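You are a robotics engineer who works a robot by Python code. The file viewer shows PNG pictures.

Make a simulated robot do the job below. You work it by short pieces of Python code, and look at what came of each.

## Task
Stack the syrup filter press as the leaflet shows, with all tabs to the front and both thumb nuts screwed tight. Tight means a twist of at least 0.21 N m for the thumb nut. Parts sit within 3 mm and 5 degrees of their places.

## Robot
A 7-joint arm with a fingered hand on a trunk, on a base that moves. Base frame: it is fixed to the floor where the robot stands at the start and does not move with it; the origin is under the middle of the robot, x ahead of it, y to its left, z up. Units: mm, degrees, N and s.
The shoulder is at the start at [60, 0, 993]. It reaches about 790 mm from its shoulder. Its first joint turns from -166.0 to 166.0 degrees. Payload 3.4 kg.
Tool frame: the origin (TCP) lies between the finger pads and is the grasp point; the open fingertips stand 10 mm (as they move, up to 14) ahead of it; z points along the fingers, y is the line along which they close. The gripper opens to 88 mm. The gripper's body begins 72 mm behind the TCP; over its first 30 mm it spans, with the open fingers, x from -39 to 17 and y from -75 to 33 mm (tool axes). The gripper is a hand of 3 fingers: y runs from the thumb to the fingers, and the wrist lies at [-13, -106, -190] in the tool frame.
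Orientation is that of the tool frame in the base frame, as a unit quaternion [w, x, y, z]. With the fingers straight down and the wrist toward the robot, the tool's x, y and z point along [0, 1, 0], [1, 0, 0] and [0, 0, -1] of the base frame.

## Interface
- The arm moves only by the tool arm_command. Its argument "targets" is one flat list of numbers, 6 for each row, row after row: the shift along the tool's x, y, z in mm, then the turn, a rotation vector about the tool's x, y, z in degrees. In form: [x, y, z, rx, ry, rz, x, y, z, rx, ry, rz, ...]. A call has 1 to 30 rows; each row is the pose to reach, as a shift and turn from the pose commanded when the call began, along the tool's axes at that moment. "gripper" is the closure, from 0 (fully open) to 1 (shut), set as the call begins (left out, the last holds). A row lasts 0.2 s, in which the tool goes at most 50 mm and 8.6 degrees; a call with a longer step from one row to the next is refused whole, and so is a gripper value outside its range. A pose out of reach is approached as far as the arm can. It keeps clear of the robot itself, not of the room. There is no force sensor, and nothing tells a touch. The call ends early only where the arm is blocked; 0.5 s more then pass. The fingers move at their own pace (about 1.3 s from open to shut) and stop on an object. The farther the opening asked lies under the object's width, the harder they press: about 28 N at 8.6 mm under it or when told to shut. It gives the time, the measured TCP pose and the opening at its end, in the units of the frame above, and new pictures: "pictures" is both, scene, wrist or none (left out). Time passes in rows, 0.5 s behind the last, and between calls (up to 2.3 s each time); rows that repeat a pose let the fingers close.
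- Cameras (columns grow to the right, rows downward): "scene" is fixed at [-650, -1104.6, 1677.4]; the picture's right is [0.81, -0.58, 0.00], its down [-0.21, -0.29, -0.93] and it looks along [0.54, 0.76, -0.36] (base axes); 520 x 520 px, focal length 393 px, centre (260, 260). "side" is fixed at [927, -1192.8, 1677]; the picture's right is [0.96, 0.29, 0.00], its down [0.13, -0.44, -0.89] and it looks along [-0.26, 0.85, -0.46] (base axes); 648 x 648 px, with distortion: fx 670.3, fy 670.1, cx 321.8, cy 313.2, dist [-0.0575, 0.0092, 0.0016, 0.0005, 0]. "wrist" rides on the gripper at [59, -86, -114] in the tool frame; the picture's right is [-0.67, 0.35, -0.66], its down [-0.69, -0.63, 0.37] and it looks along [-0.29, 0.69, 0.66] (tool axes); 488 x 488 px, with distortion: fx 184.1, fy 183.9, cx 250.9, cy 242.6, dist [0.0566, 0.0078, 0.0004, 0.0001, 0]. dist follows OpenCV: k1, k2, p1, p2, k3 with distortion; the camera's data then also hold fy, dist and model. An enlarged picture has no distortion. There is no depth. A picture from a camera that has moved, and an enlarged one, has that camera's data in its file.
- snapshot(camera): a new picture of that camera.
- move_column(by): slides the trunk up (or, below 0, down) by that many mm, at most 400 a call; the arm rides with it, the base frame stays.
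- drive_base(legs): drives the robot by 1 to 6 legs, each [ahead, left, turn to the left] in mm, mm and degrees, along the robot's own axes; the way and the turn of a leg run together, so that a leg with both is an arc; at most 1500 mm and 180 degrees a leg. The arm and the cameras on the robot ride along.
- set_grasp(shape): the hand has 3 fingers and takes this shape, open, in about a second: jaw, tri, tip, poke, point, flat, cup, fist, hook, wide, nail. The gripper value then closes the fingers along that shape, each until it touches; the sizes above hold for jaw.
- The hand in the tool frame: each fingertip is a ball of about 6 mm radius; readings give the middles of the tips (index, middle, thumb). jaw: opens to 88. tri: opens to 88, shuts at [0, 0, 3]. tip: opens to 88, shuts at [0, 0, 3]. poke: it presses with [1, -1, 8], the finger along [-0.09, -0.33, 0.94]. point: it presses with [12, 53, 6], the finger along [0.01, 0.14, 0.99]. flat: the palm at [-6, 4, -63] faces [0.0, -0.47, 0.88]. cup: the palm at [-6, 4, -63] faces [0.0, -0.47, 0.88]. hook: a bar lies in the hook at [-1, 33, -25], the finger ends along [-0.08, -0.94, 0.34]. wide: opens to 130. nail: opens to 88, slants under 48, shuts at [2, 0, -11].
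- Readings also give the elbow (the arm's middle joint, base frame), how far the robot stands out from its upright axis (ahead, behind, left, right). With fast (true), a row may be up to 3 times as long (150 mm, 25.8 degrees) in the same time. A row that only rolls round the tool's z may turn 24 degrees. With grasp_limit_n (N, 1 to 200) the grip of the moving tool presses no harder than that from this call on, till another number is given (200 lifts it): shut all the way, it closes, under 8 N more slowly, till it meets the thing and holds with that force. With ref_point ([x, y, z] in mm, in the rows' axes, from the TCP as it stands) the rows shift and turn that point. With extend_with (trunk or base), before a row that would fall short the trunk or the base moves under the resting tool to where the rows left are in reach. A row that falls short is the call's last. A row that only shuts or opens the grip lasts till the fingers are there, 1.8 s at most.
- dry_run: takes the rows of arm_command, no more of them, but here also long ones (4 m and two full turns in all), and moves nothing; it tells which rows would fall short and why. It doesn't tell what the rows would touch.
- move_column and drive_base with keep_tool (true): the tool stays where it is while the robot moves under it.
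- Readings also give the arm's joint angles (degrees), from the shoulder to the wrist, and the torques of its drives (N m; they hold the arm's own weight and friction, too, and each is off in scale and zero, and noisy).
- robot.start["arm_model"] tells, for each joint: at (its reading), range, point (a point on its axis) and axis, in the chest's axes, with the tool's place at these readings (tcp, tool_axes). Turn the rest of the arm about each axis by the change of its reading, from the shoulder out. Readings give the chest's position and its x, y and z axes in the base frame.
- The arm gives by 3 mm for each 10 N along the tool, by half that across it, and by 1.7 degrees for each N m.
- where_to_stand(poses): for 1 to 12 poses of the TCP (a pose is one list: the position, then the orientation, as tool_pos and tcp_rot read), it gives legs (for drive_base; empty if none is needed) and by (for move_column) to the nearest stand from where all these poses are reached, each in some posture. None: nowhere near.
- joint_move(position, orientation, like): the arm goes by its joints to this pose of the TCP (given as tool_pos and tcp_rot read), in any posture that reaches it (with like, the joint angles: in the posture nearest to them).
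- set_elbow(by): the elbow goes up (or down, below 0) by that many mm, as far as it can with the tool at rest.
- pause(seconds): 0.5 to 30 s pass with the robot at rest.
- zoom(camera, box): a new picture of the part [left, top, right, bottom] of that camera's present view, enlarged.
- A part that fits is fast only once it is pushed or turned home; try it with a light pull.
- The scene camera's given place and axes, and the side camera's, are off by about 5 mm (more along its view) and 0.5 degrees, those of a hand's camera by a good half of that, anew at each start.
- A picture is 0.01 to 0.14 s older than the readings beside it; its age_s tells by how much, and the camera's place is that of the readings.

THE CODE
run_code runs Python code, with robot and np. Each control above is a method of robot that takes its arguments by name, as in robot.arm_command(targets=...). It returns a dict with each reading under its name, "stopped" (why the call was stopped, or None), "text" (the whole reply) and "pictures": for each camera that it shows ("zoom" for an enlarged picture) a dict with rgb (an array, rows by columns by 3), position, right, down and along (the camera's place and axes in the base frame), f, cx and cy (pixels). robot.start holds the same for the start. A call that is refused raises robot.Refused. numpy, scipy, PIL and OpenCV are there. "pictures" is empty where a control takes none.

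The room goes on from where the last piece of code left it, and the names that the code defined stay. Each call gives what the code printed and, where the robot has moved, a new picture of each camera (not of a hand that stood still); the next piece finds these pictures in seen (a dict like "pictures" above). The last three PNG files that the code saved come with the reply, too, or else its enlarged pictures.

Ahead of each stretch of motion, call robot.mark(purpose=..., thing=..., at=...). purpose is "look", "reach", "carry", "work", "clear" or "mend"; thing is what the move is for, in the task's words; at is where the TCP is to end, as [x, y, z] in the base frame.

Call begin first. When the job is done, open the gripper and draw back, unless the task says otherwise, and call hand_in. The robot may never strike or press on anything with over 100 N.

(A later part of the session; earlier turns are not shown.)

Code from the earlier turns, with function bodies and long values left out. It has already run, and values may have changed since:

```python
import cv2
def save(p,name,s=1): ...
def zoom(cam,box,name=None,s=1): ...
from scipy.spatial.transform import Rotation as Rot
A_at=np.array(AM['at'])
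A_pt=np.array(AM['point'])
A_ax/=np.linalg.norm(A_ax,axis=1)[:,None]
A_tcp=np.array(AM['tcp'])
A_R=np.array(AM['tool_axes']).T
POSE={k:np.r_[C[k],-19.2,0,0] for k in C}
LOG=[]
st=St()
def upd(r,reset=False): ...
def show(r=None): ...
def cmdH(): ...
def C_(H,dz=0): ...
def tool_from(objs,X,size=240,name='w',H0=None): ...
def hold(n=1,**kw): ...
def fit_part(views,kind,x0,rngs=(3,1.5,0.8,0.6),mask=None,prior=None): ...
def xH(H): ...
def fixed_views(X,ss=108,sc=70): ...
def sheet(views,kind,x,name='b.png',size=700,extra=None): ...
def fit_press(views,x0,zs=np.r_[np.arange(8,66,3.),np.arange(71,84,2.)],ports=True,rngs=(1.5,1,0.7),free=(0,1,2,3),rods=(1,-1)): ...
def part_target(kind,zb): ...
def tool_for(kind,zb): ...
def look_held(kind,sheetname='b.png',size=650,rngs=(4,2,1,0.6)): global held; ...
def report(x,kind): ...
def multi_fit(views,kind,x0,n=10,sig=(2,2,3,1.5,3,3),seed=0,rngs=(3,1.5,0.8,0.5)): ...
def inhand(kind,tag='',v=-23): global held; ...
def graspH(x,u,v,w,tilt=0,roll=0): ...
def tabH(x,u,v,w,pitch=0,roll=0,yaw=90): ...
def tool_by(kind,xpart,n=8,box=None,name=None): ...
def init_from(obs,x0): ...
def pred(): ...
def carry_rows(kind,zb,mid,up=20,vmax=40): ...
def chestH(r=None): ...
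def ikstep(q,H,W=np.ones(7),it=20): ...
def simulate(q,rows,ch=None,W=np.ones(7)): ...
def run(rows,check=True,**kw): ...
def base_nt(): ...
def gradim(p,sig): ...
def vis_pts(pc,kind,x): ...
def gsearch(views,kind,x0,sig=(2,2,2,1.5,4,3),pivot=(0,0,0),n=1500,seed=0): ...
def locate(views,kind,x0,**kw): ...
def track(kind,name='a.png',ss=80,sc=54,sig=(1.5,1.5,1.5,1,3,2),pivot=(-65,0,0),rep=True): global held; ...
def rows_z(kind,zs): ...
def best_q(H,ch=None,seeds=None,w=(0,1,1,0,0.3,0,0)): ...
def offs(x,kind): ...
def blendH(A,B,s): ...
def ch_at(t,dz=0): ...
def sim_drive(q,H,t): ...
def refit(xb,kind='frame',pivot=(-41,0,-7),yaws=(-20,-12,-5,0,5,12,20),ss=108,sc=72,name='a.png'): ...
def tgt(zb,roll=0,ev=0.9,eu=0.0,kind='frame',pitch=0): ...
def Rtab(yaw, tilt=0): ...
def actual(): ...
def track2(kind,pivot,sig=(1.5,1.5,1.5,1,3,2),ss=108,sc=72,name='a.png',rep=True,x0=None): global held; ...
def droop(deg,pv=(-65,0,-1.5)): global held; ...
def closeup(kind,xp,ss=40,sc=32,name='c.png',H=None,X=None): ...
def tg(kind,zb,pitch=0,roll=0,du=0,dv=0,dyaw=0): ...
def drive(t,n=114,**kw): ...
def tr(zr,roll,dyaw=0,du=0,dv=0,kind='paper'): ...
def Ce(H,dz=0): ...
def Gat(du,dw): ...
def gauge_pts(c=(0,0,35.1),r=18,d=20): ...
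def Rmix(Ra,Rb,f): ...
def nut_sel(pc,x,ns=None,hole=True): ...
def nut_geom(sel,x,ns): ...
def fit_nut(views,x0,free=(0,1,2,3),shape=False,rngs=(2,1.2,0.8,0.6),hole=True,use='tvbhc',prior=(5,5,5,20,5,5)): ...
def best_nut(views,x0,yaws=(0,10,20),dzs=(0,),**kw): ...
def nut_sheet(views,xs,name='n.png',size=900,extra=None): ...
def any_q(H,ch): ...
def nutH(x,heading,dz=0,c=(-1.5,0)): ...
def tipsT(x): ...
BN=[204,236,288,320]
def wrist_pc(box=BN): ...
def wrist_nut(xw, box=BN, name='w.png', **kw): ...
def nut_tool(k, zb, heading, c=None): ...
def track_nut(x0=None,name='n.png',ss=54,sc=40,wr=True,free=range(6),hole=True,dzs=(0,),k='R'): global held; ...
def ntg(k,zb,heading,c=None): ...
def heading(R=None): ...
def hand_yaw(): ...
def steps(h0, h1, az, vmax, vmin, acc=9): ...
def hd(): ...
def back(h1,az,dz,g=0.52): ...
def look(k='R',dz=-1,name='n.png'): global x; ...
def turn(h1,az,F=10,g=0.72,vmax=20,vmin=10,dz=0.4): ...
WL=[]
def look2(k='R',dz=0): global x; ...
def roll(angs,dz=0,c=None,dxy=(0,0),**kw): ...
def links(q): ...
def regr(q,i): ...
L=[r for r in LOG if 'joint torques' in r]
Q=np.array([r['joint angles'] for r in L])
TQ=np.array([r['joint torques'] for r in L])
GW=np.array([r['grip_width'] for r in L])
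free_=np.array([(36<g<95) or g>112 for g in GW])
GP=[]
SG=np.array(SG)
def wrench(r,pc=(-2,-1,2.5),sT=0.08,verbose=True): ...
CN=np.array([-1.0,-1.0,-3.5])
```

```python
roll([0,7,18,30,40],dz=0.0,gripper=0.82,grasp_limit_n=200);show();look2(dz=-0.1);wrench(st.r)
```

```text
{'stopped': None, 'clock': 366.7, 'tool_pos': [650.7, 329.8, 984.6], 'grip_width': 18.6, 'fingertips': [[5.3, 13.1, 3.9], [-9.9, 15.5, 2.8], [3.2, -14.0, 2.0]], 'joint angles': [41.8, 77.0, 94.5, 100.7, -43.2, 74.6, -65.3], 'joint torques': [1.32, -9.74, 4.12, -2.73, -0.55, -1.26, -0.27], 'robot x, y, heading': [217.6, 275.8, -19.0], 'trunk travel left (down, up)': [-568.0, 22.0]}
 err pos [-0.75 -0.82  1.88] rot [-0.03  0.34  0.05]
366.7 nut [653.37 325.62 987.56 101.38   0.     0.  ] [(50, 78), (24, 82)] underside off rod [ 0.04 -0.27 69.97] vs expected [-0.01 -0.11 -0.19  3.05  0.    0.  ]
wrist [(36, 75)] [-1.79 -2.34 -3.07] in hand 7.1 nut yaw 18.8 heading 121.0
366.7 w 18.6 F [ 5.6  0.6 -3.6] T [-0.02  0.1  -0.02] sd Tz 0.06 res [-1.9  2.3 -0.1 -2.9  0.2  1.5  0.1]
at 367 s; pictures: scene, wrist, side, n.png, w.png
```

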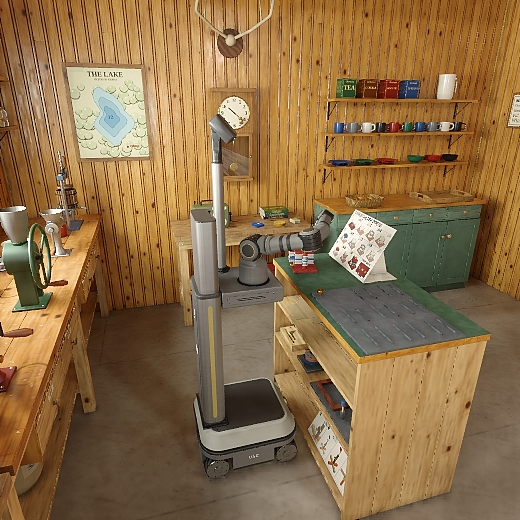

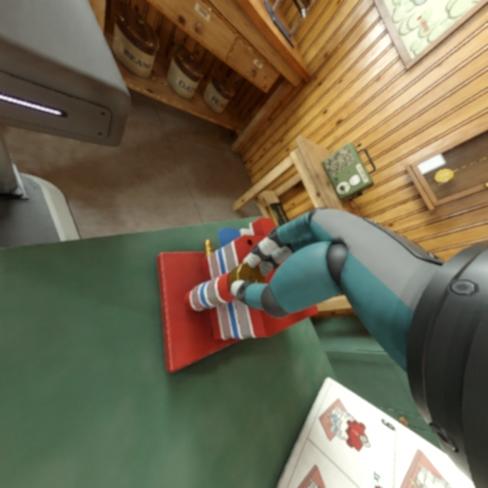

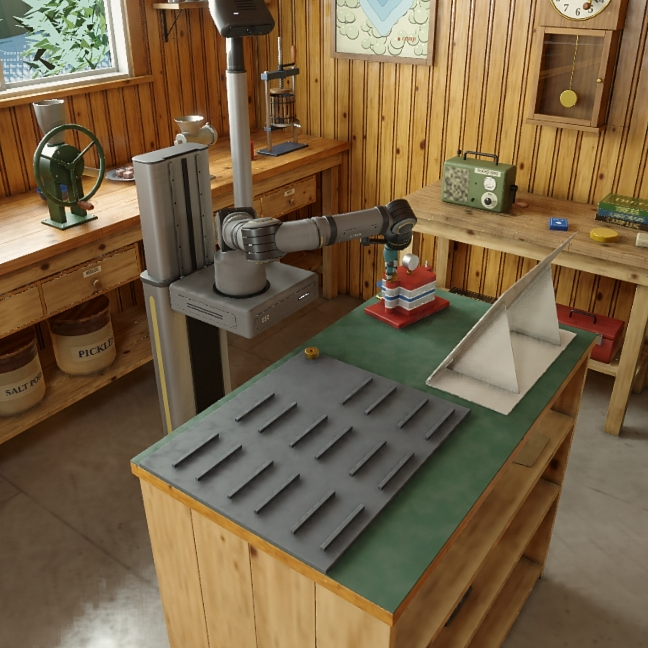

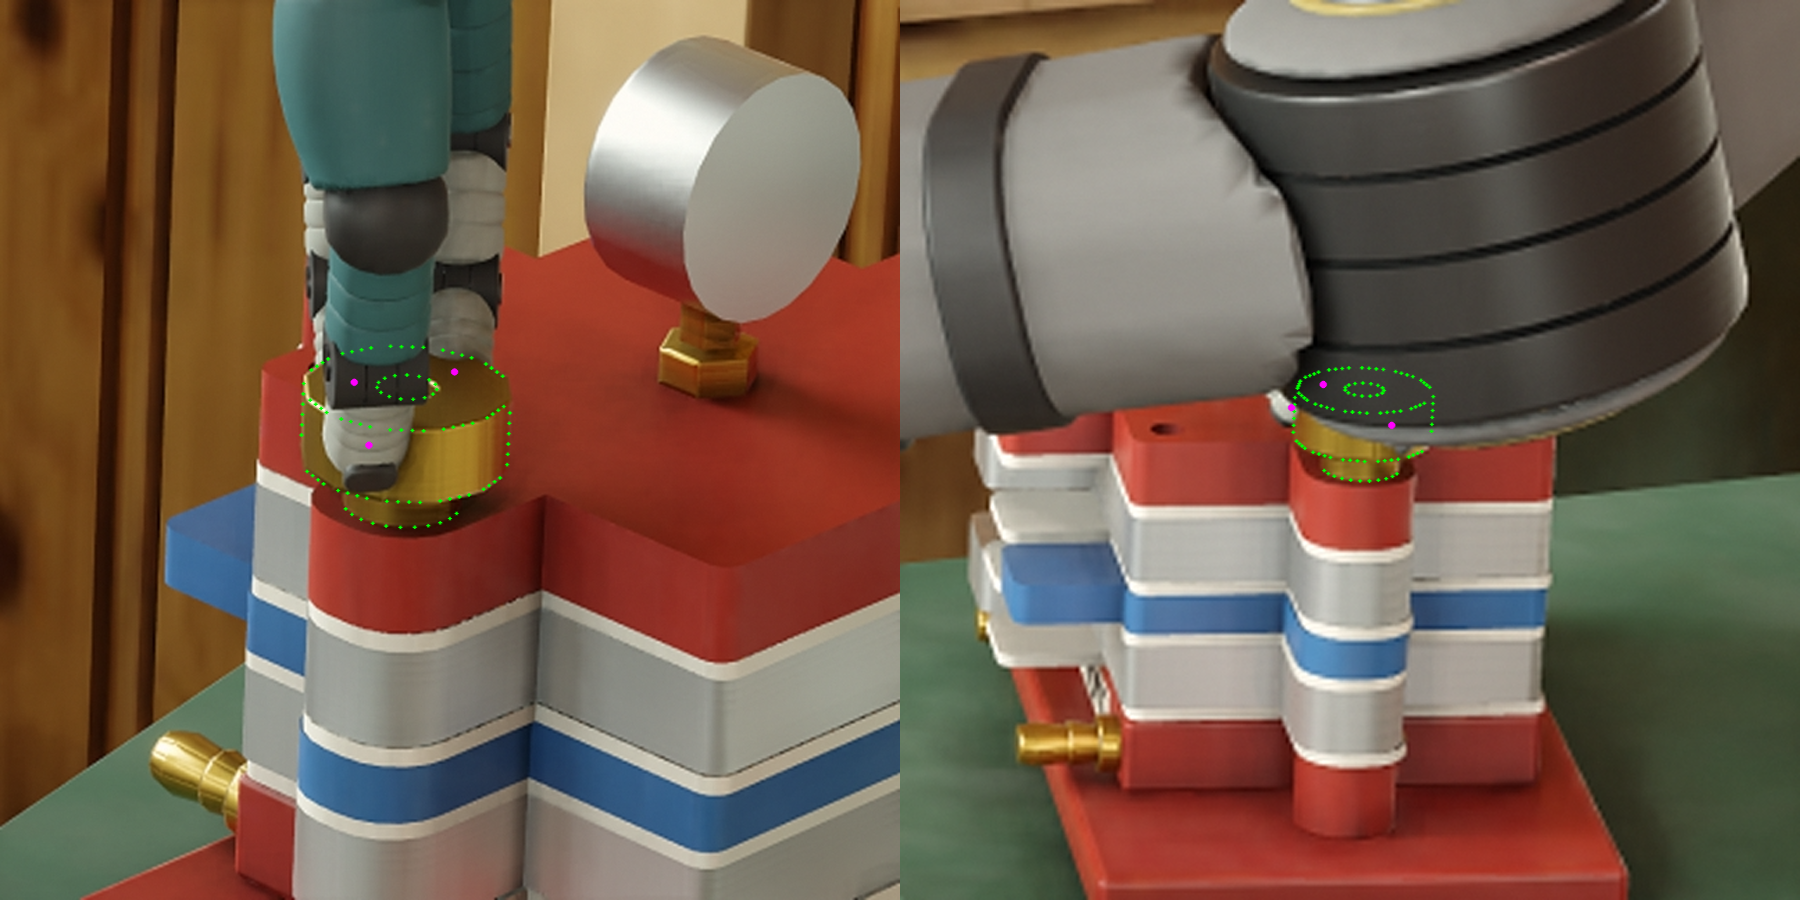

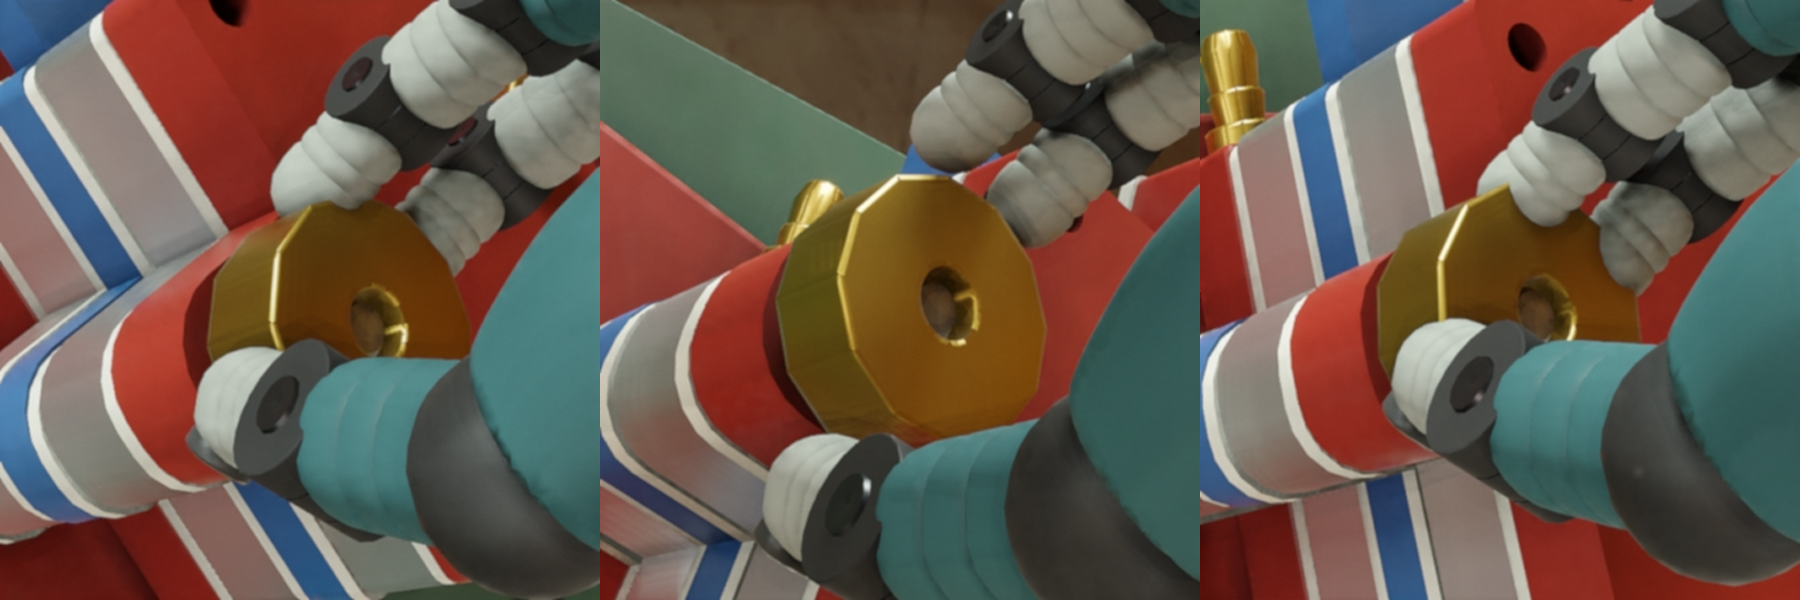

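```python
roll([8,21,34,45],dz=0.0);show();look2(dz=-0.1);wrench(st.r)
```

```text
{'stopped': None, 'clock': 368.1, 'tool_pos': [650.6, 332.5, 984.4], 'grip_width': 19.3, 'fingertips': [[5.6, 12.9, 3.1], [-8.5, 16.3, 2.3], [2.6, -15.0, 2.6]], 'joint angles': [57.2, 58.9, 93.2, 121.8, -48.6, 41.1, -20.6], 'joint torques': [2.11, -7.13, 3.38, -4.56, -0.85, -1.04, -0.18], 'robot x, y, heading': [217.6, 275.8, -19.0], 'trunk travel left (down, up)': [-568.0, 22.0]}
 err pos [-1.75  1.27  1.67] rot [ 0.09  0.6  -0.01]
368.1 nut [653.49 325.85 987.34  98.62   0.     0.  ] [(56, 78), (45, 82)] underside off rod [ 0.02 -0.01 69.75] vs expected [ 0.11  0.11 -0.12 -2.75  0.    0.  ]
wrist [(39, 71)] [-1.65 -2.75 -3.83] in hand 6.6 nut yaw 3.2 heading 76.0
368.1 w 19.3 F [ 5.4 -1.6 -2.4] T [ 0.    0.13 -0.08] sd Tz 0.06 res [-1.3  2.1 -0.5 -2.8  1.3  1.  -0.5]
at 368 s; pictures: scene, wrist, side, n.png, w.png
```

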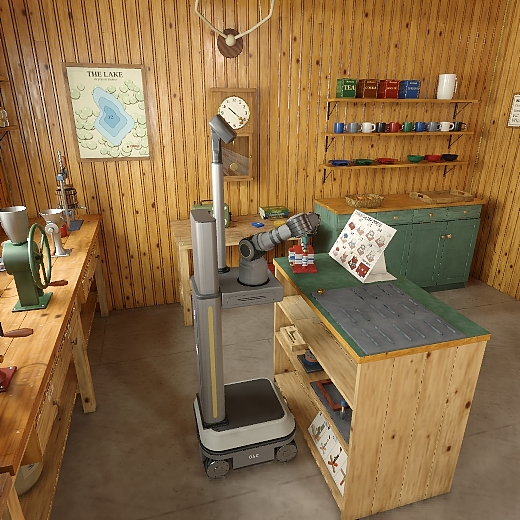

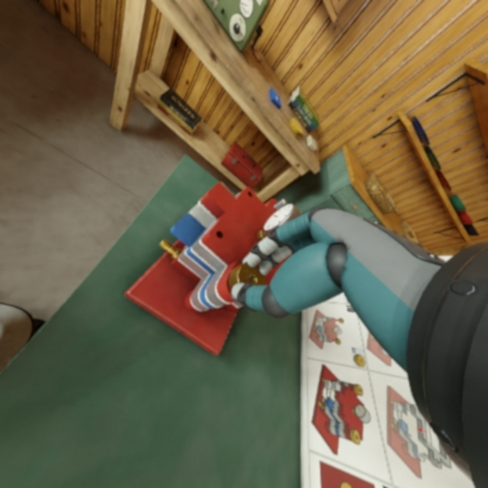

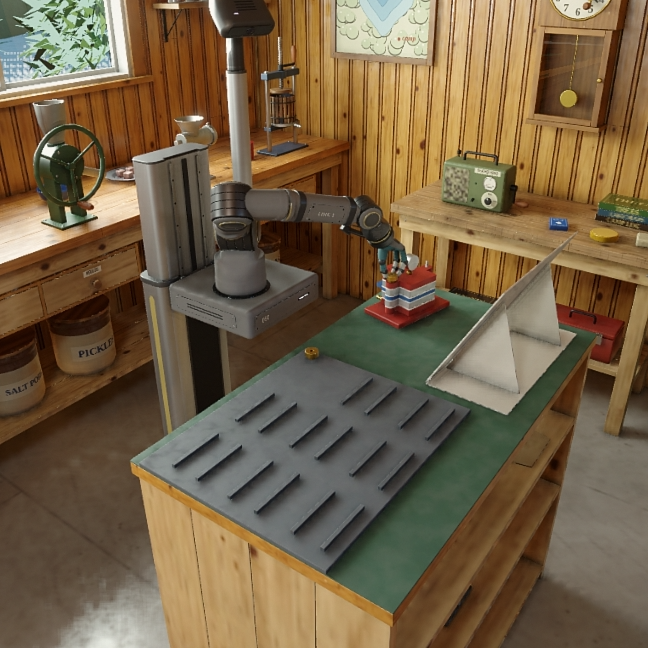

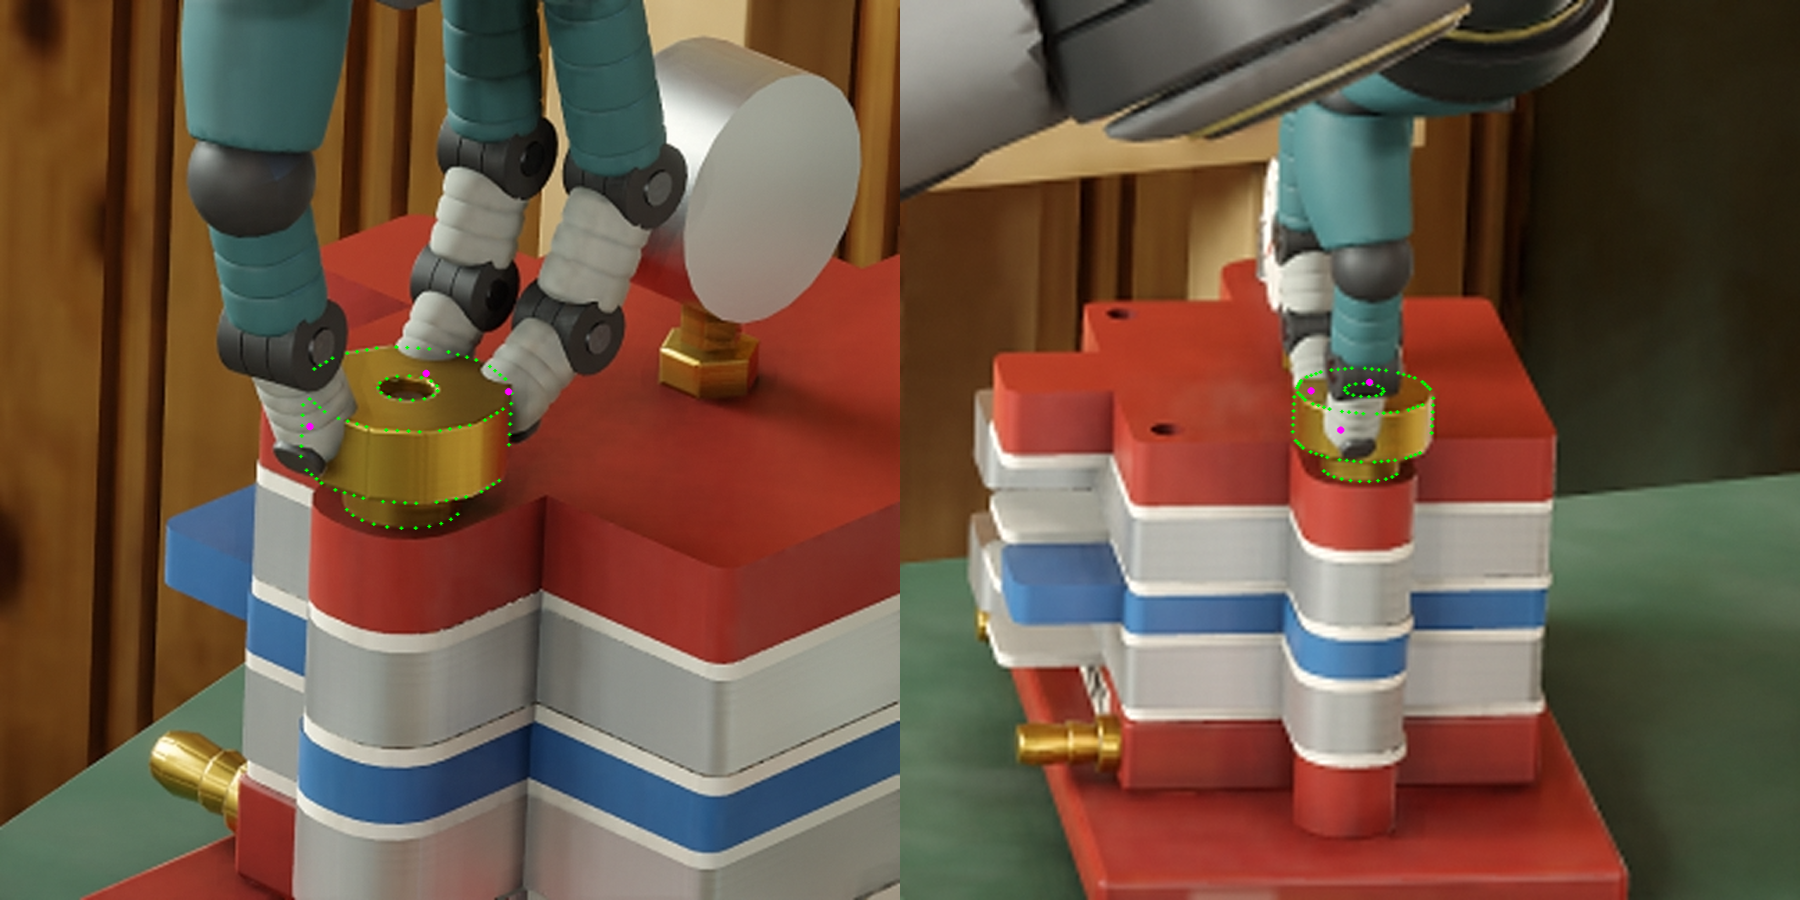

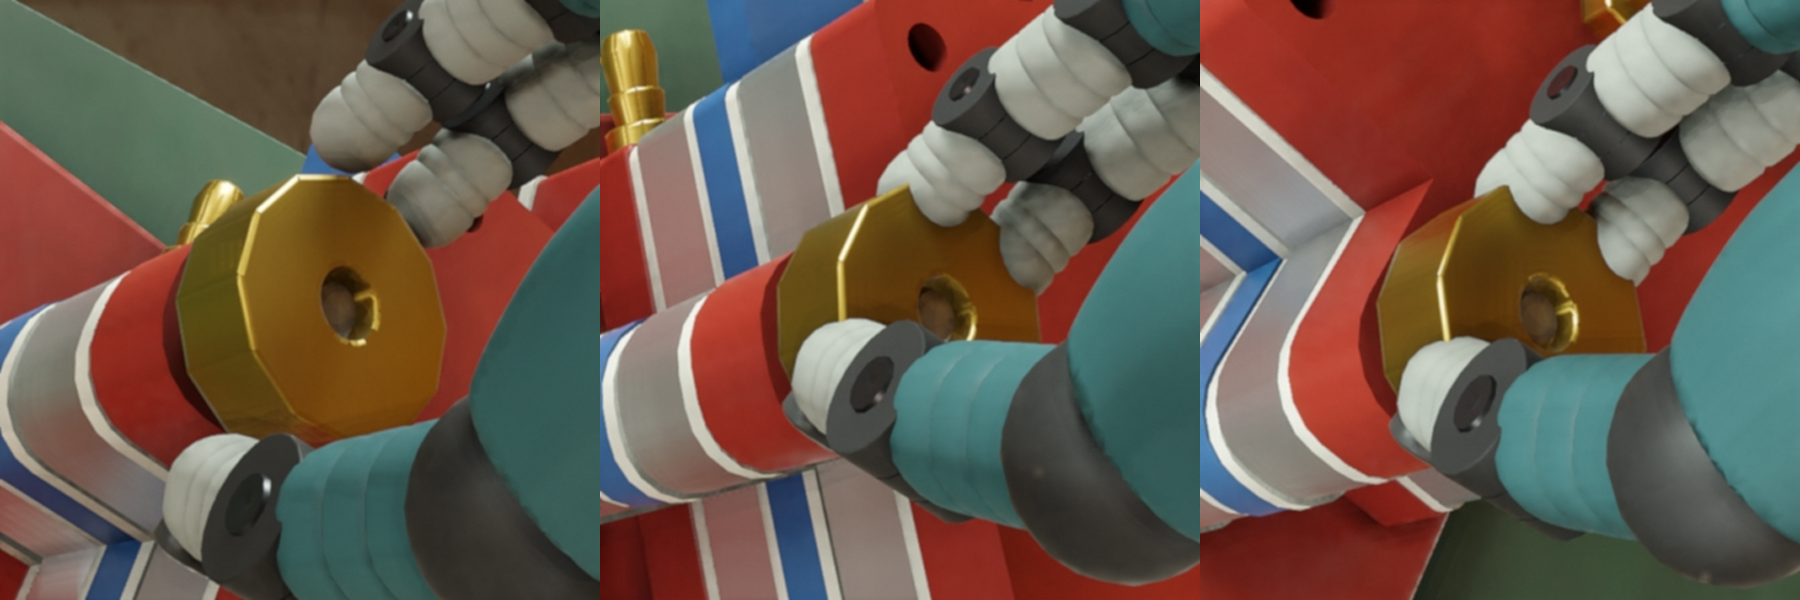

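```python
roll(steps(hd(),-14,30,14,10),dz=0.3);show();look2(dz=-0.2);wrench(st.r)
```

```text
{'stopped': None, 'clock': 370.4, 'tool_pos': [654.9, 332.6, 983.7], 'grip_width': 18.4, 'fingertips': [[4.5, 13.3, 3.3], [-9.6, 16.7, 2.0], [1.9, -15.2, 2.3]], 'joint angles': [78.0, -8.4, 118.2, 126.9, -42.7, 34.4, 88.9], 'joint torques': [2.65, 3.18, -1.01, -2.75, -0.21, 1.51, -0.2], 'robot x, y, heading': [217.6, 275.8, -19.0], 'trunk travel left (down, up)': [-568.0, 22.0]}
 err pos [0.88 2.47 1.25] rot [-0.1  0.2 -0.1]
370.4 nut [653.49 325.65 987.17 103.41   0.     0.  ] [(61, 78), (37, 78)] underside off rod [ 0.13 -0.18 69.57] vs expected [ 0.1  -0.09  0.02  4.79  0.    0.  ]
wrist [(18, 71)] [-2.58 -1.65 -5.89] in hand 20.9 nut yaw 17.5 heading -14.0
370.4 w 18.4 F [6.6 2.6 1.3] T [-0.03  0.01 -0.06] sd Tz 0.06 res [-3.5 -0.5 -1.3  0.7 -0.2 -0.4  0.3]
at 374 s; pictures: scene, wrist, side, n.png, w.png
```

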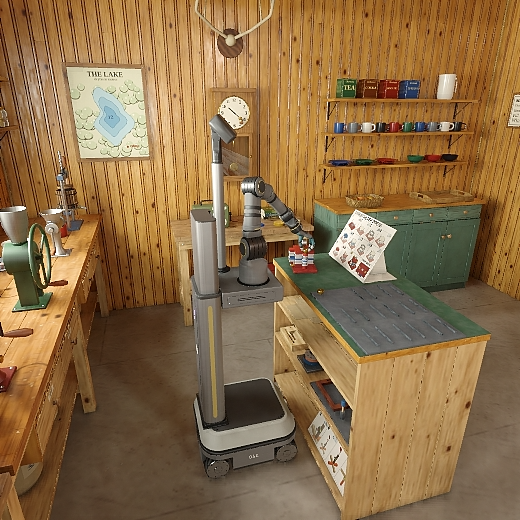

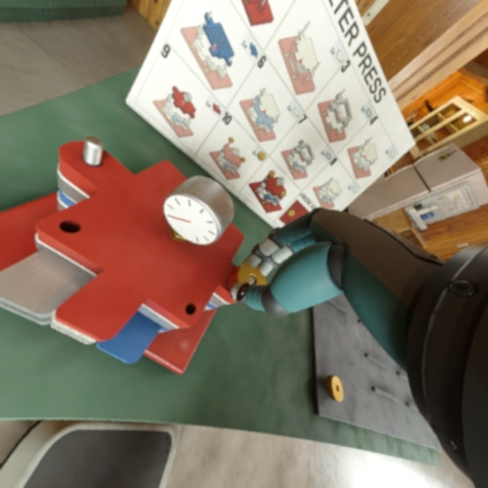

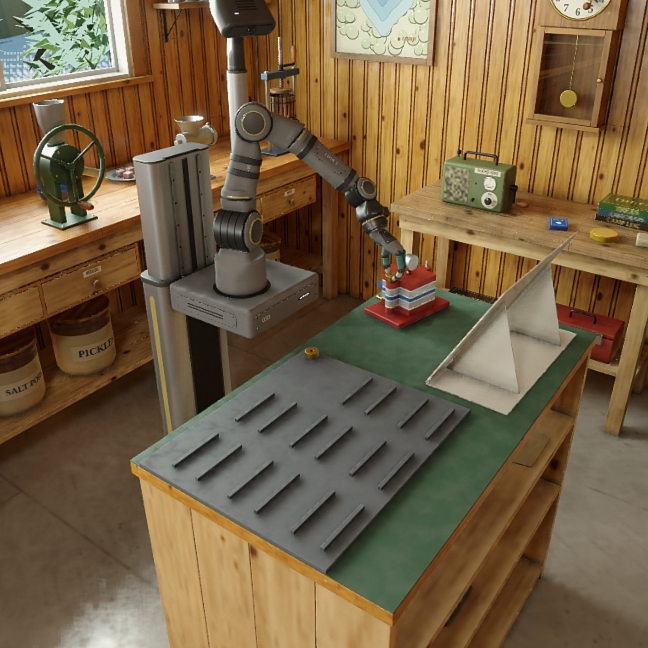

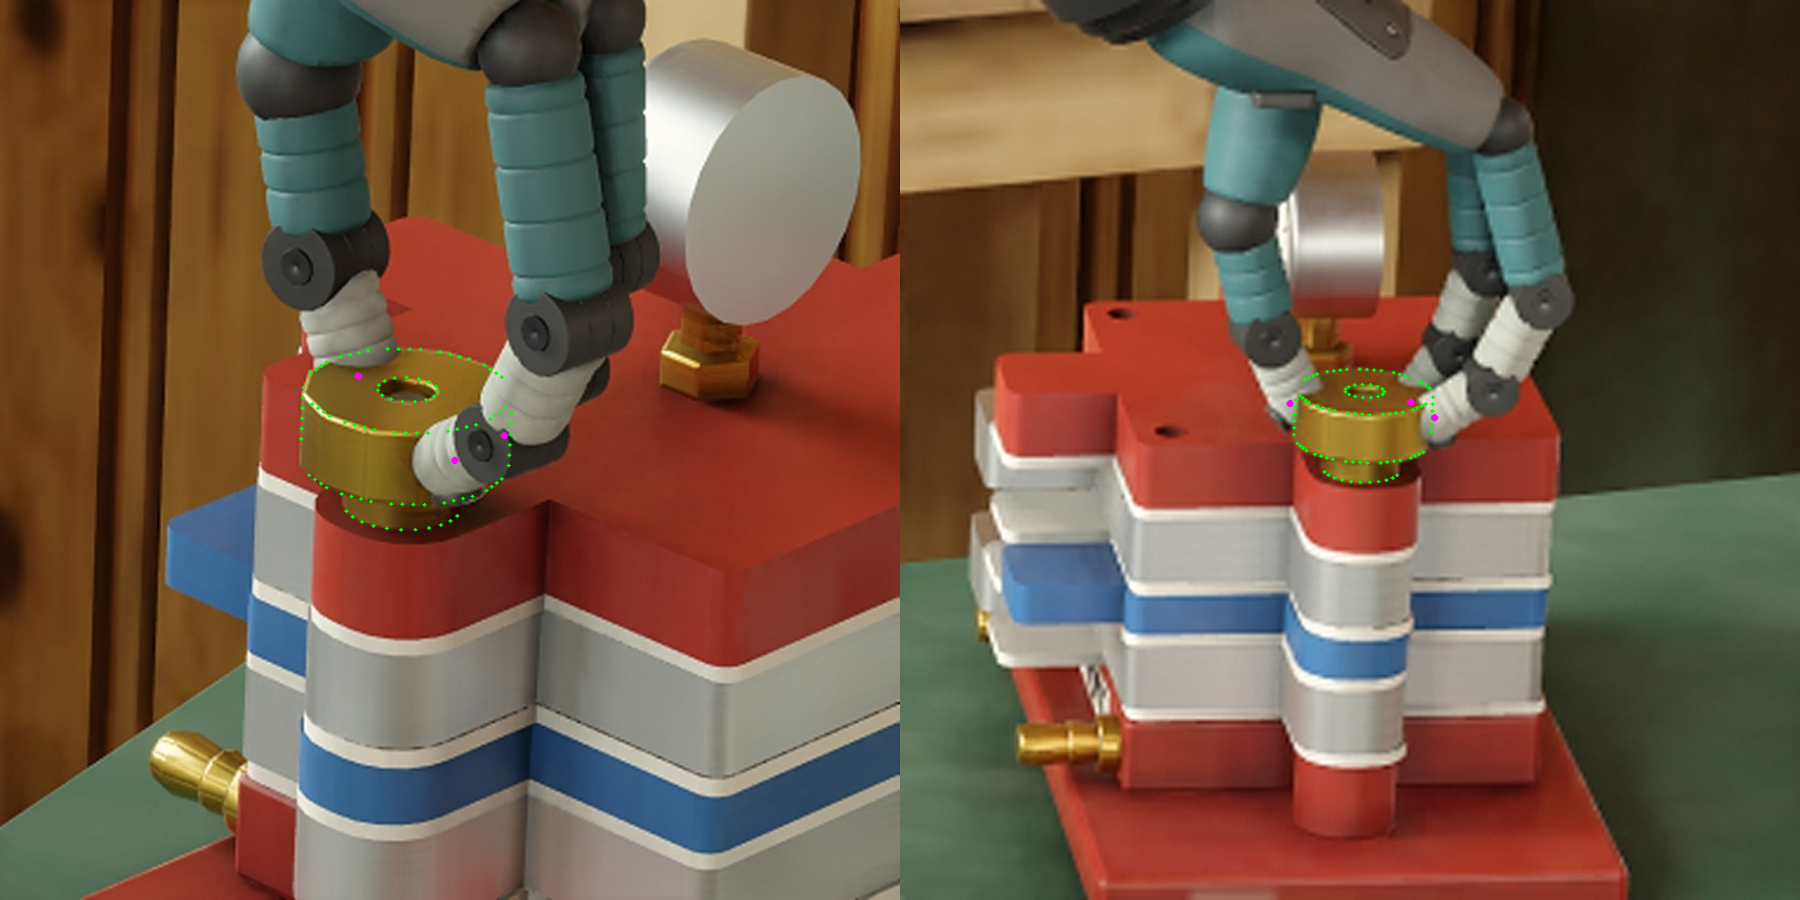

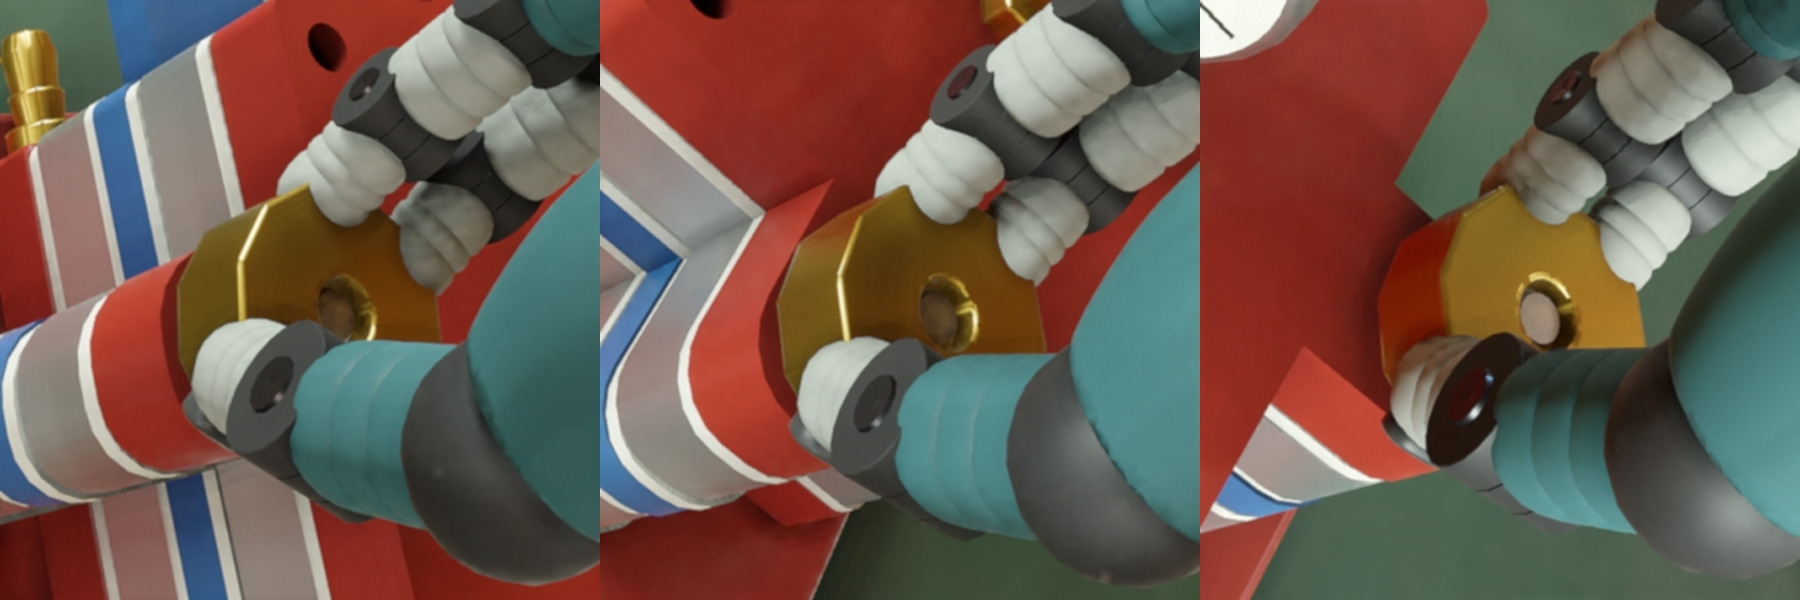

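```python
def cover(name=None):
    x0=POSE['red_final'];fv=fixed_views(x0[:3],108,72);xc,q=locate(fv,'red',x0,sig=(1,1,1,1,1,1));print('cover',xc,q);report(xc,'red')
    if name: sheet(fv,'red',xc,name,900)
    return xc
cover()
roll([8,22,38,52,60],dz=0.2);show();look2(dz=-0.2);wrench(st.r);cover()
```

```text
cover [689.45 382.67 968.41 -31.97  -0.08   0.37] [(135, 160), (147, 181)]
underside holes off the rods: L [-0.14 -0.66 54.52] R [ 0.47 -0.66 53.63] ypr [ 0.26 -0.08  0.37]
{'stopped': None, 'clock': 382.6, 'tool_pos': [654.1, 329.1, 982.3], 'grip_width': 19.0, 'fingertips': [[4.5, 13.3, 3.3], [-9.1, 14.8, 4.9], [0.8, -16.3, 1.6]], 'joint angles': [92.1, -35.6, 125.0, 100.3, -6.5, 70.7, 112.3], 'joint torques': [1.2, 9.17, -1.33, -3.39, -0.21, 0.94, 0.07], 'robot x, y, heading': [217.6, 275.7, -19.0], 'trunk travel left (down, up)': [-568.0, 22.0]}
 err pos [0.52 0.31 0.06] rot [0.05 0.21 0.02]
382.6 nut [653.54 325.82 987.   100.1    0.     0.  ] [(39, 78), (39, 82)] underside off rod [ 0.08 -0.01 69.4 ] vs expected [ 0.16  0.08  0.03 -3.32  0.    0.  ]
wrist [(22, 71)] [-0.66 -0.5  -3.17] in hand 12.9 nut yaw 9.6 heading -74.0
382.6 w 19.0 F [ 2.8 -0.7 -0.8] T [-0.02  0.01 -0.22] sd Tz 0.05 res [-1.3 -2.4 -0.6  0.   0.1 -0.  -0. ]
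cover [689.23 382.63 968.43 -32.28  -0.07   0.53] [(130, 162), (147, 181)]
underside holes off the rods: L [ 0.07 -0.77 54.73] R [-0.06 -0.77 53.46] ypr [-0.06 -0.07  0.53]
at 390 s; pictures: scene, wrist, side, n.png, w.png
```

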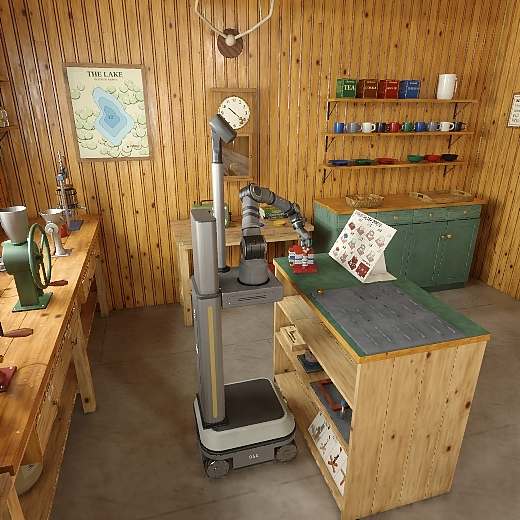

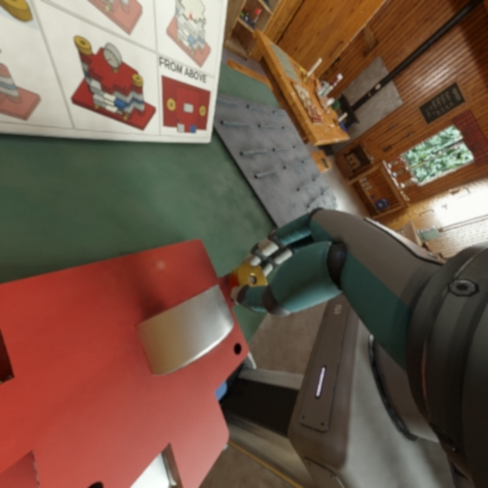

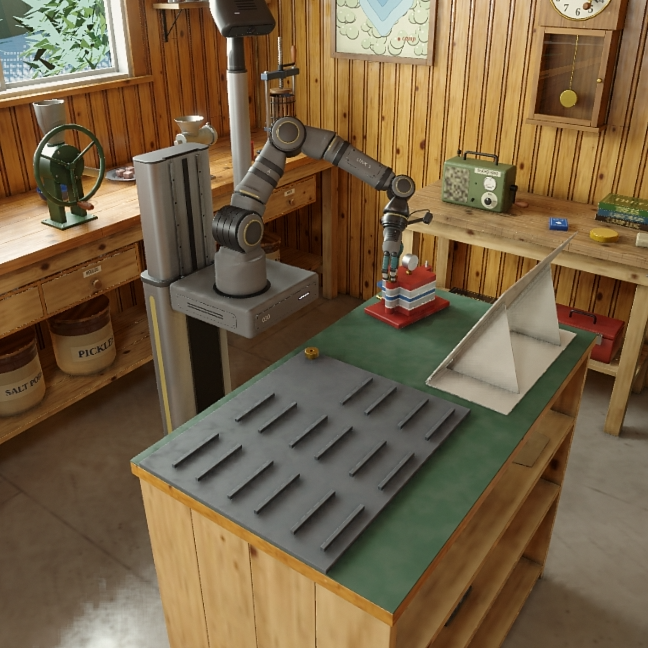

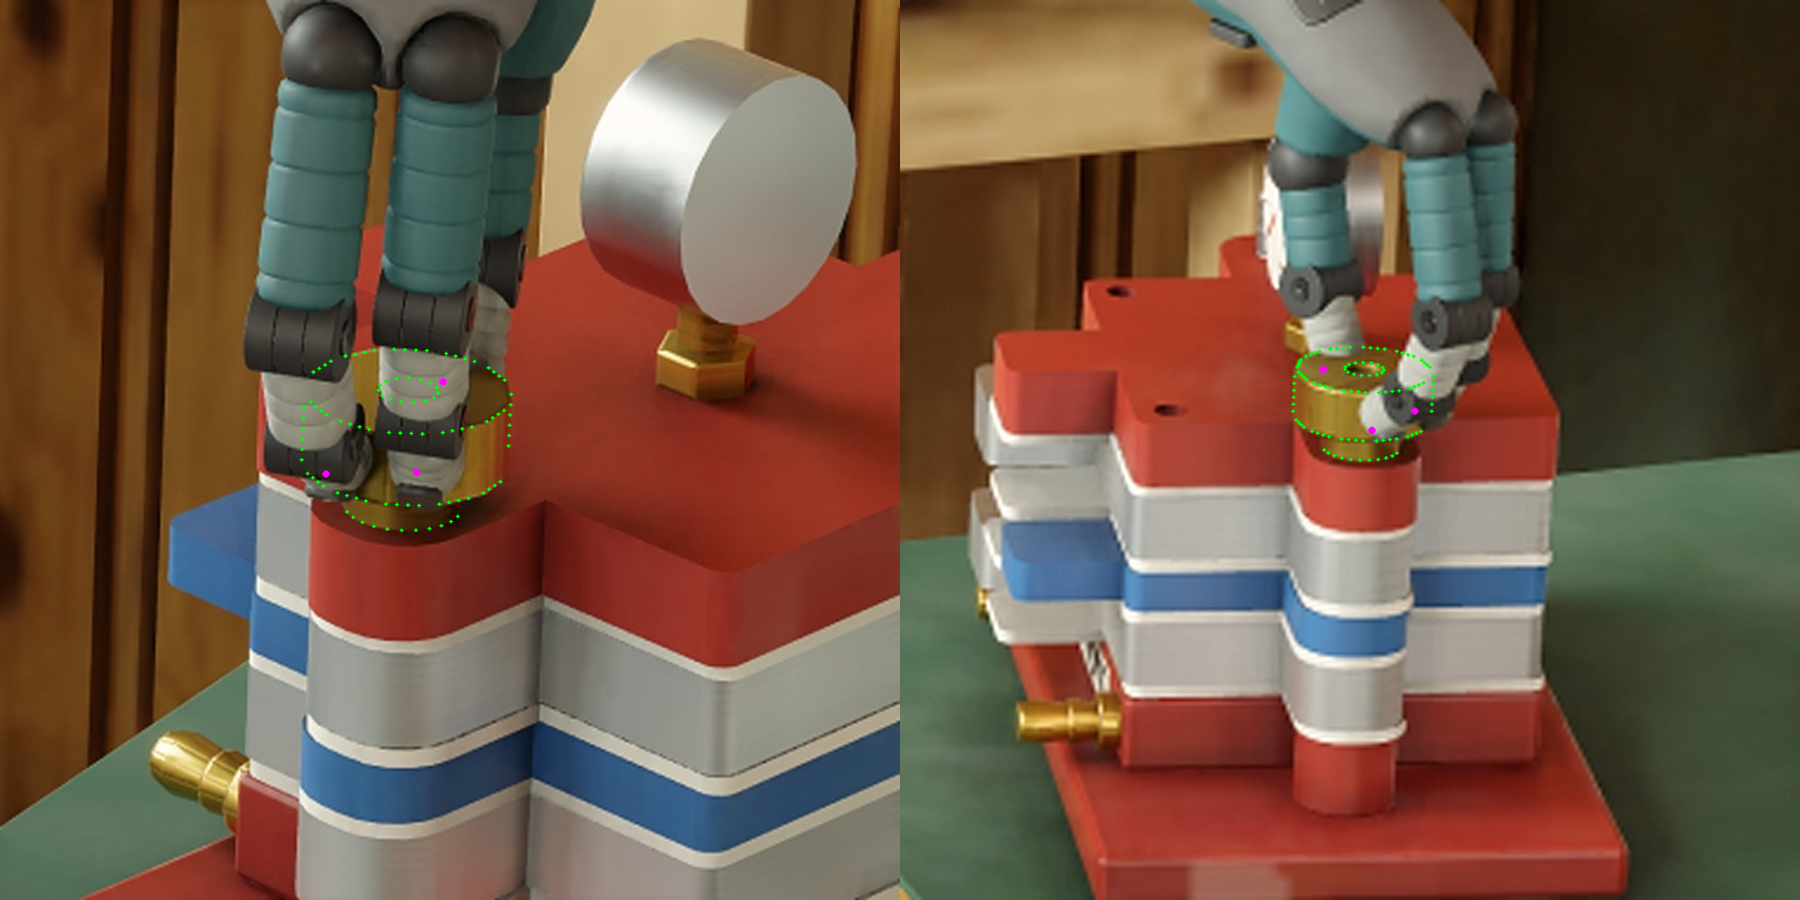

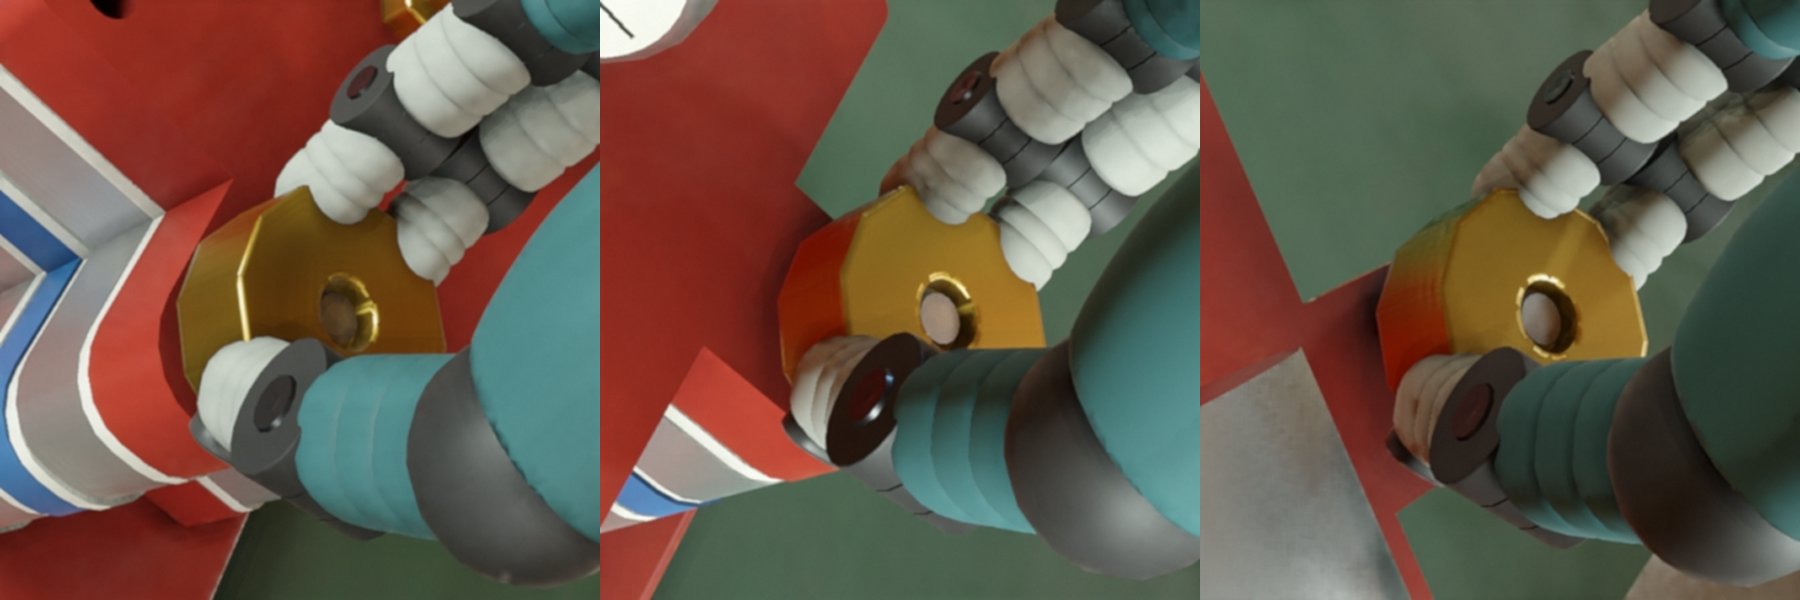

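```python
def wlook():
    p=zoom('wrist',BN);WL.append(p['rgb']);save(np.hstack([cv2.resize(a,(600,600),interpolation=cv2.INTER_CUBIC) for a in WL[-3:]]),'w.png')
roll([6,14,20]);show();wrench(st.r);wlook()
```

```text
{'stopped': None, 'clock': 395.0, 'tool_pos': [652.7, 329.8, 982.6], 'grip_width': 16.5, 'fingertips': [[4.7, 13.6, 4.1], [-10.1, 13.6, 4.2], [-0.8, -17.1, 2.4]], 'joint angles': [98.7, -42.4, 125.6, 90.7, 2.9, 83.7, 121.9], 'joint torques': [1.21, 11.96, -2.8, -4.4, -1.03, -0.2, 0.08], 'robot x, y, heading': [217.5, 275.8, -19.0], 'trunk travel left (down, up)': [-568.0, 22.0]}
 err pos [-0.46  1.27  0.37] rot [-0.3   0.47  0.02]
395.0 w 16.5 F [-2.4 -0.9  0.9] T [-0.03 -0.08  0.08] sd Tz 0.05 res [ 1.6 -4.   0.1 -2.4  0.2  1.2 -0.4]
at 396 s; pictures: scene, wrist, side, w.png
```

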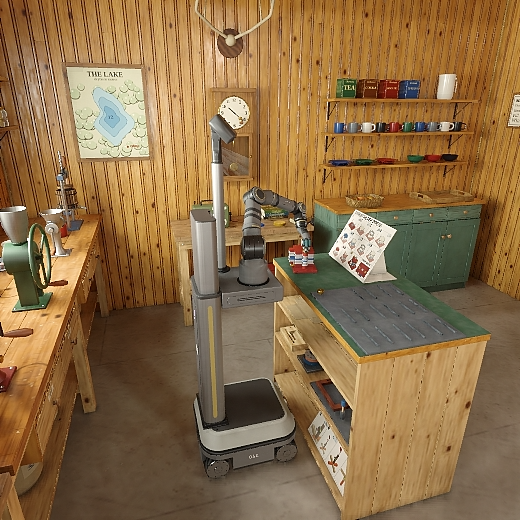

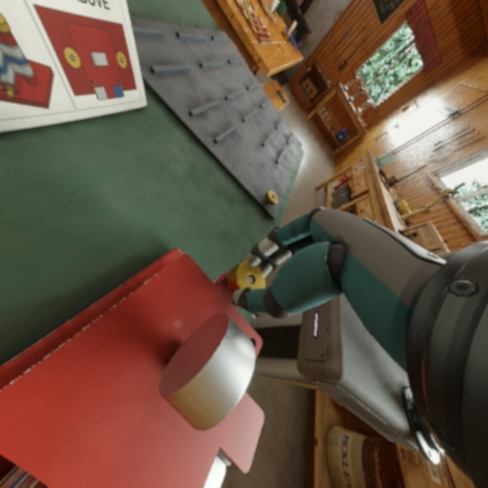

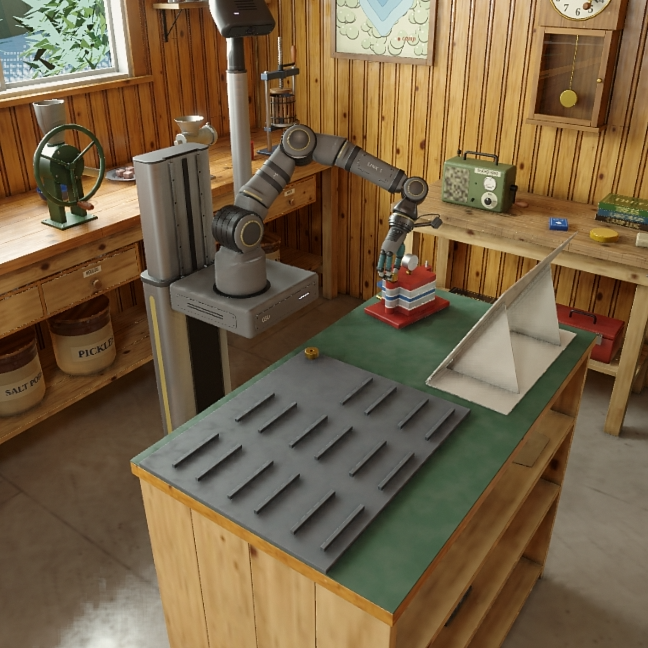

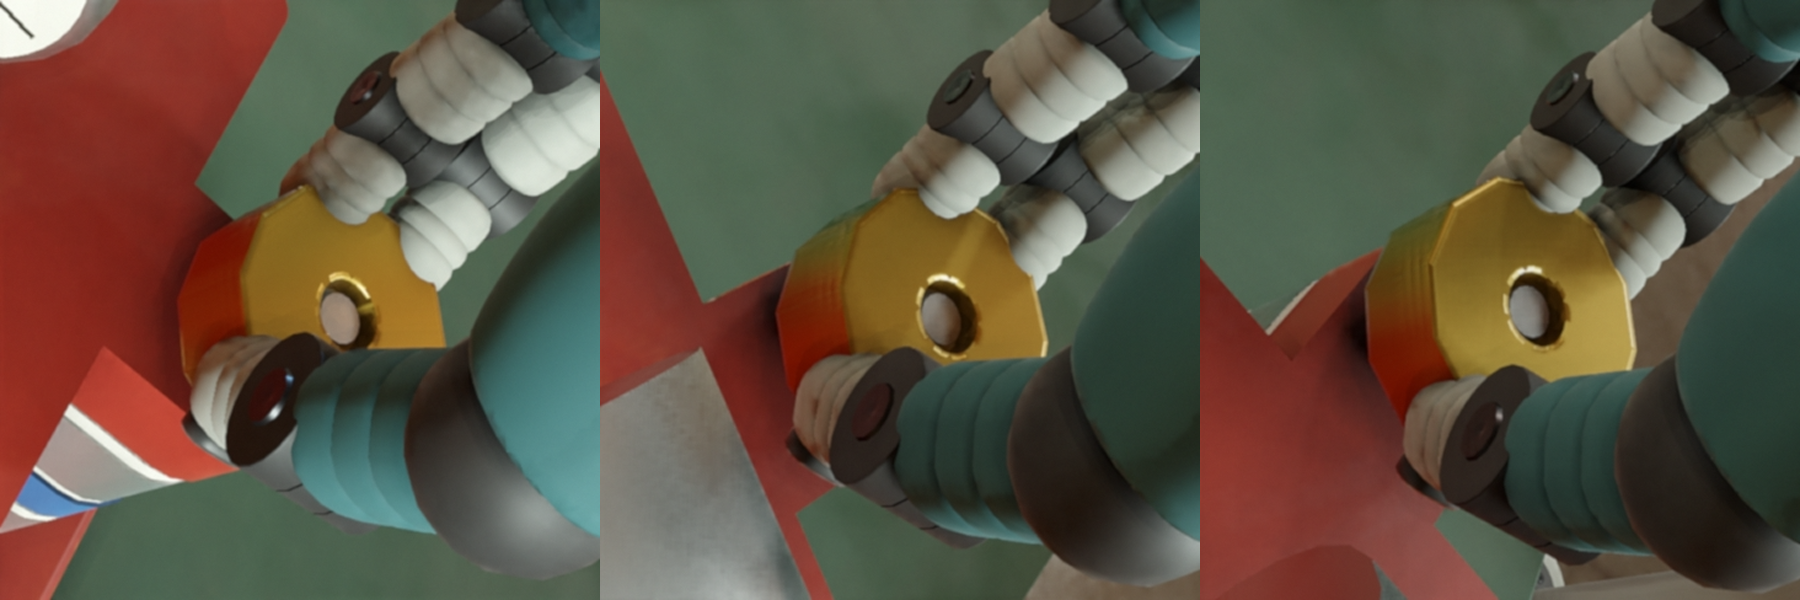

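```python
roll([7,17,25,30]);show();wrench(st.r);wlook();cover()
```

```text
{'stopped': None, 'clock': 400.5, 'tool_pos': [654.4, 326.3, 982.5], 'grip_width': 16.2, 'fingertips': [[4.4, 13.2, 3.5], [-9.1, 14.5, 3.6], [0.0, -17.4, 1.9]], 'joint angles': [108.6, -50.0, 125.1, 79.4, 17.0, 99.6, 139.6], 'joint torques': [0.01, 12.66, -1.52, -3.96, 0.05, 0.55, -0.04], 'robot x, y, heading': [217.6, 275.7, -19.0], 'trunk travel left (down, up)': [-568.0, 22.0]}
 err pos [ 1.97 -2.14  0.27] rot [-0.17  0.3   0.11]
400.5 w 16.2 F [ 1.7  0.5 -0. ] T [-0.07  0.04 -0.07] sd Tz 0.04 res [ 0.8 -1.6  0.6 -1.7 -0.4  0.6  0.3]
cover [689.23 382.48 968.47 -32.31  -0.04   0.57] [(140, 166), (161, 189)]
underside holes off the rods: L [ 0.17 -0.89 54.81] R [-0.02 -0.88 53.47] ypr [-0.08 -0.04  0.57]
at 403 s; pictures: scene, wrist, side, w.png
```

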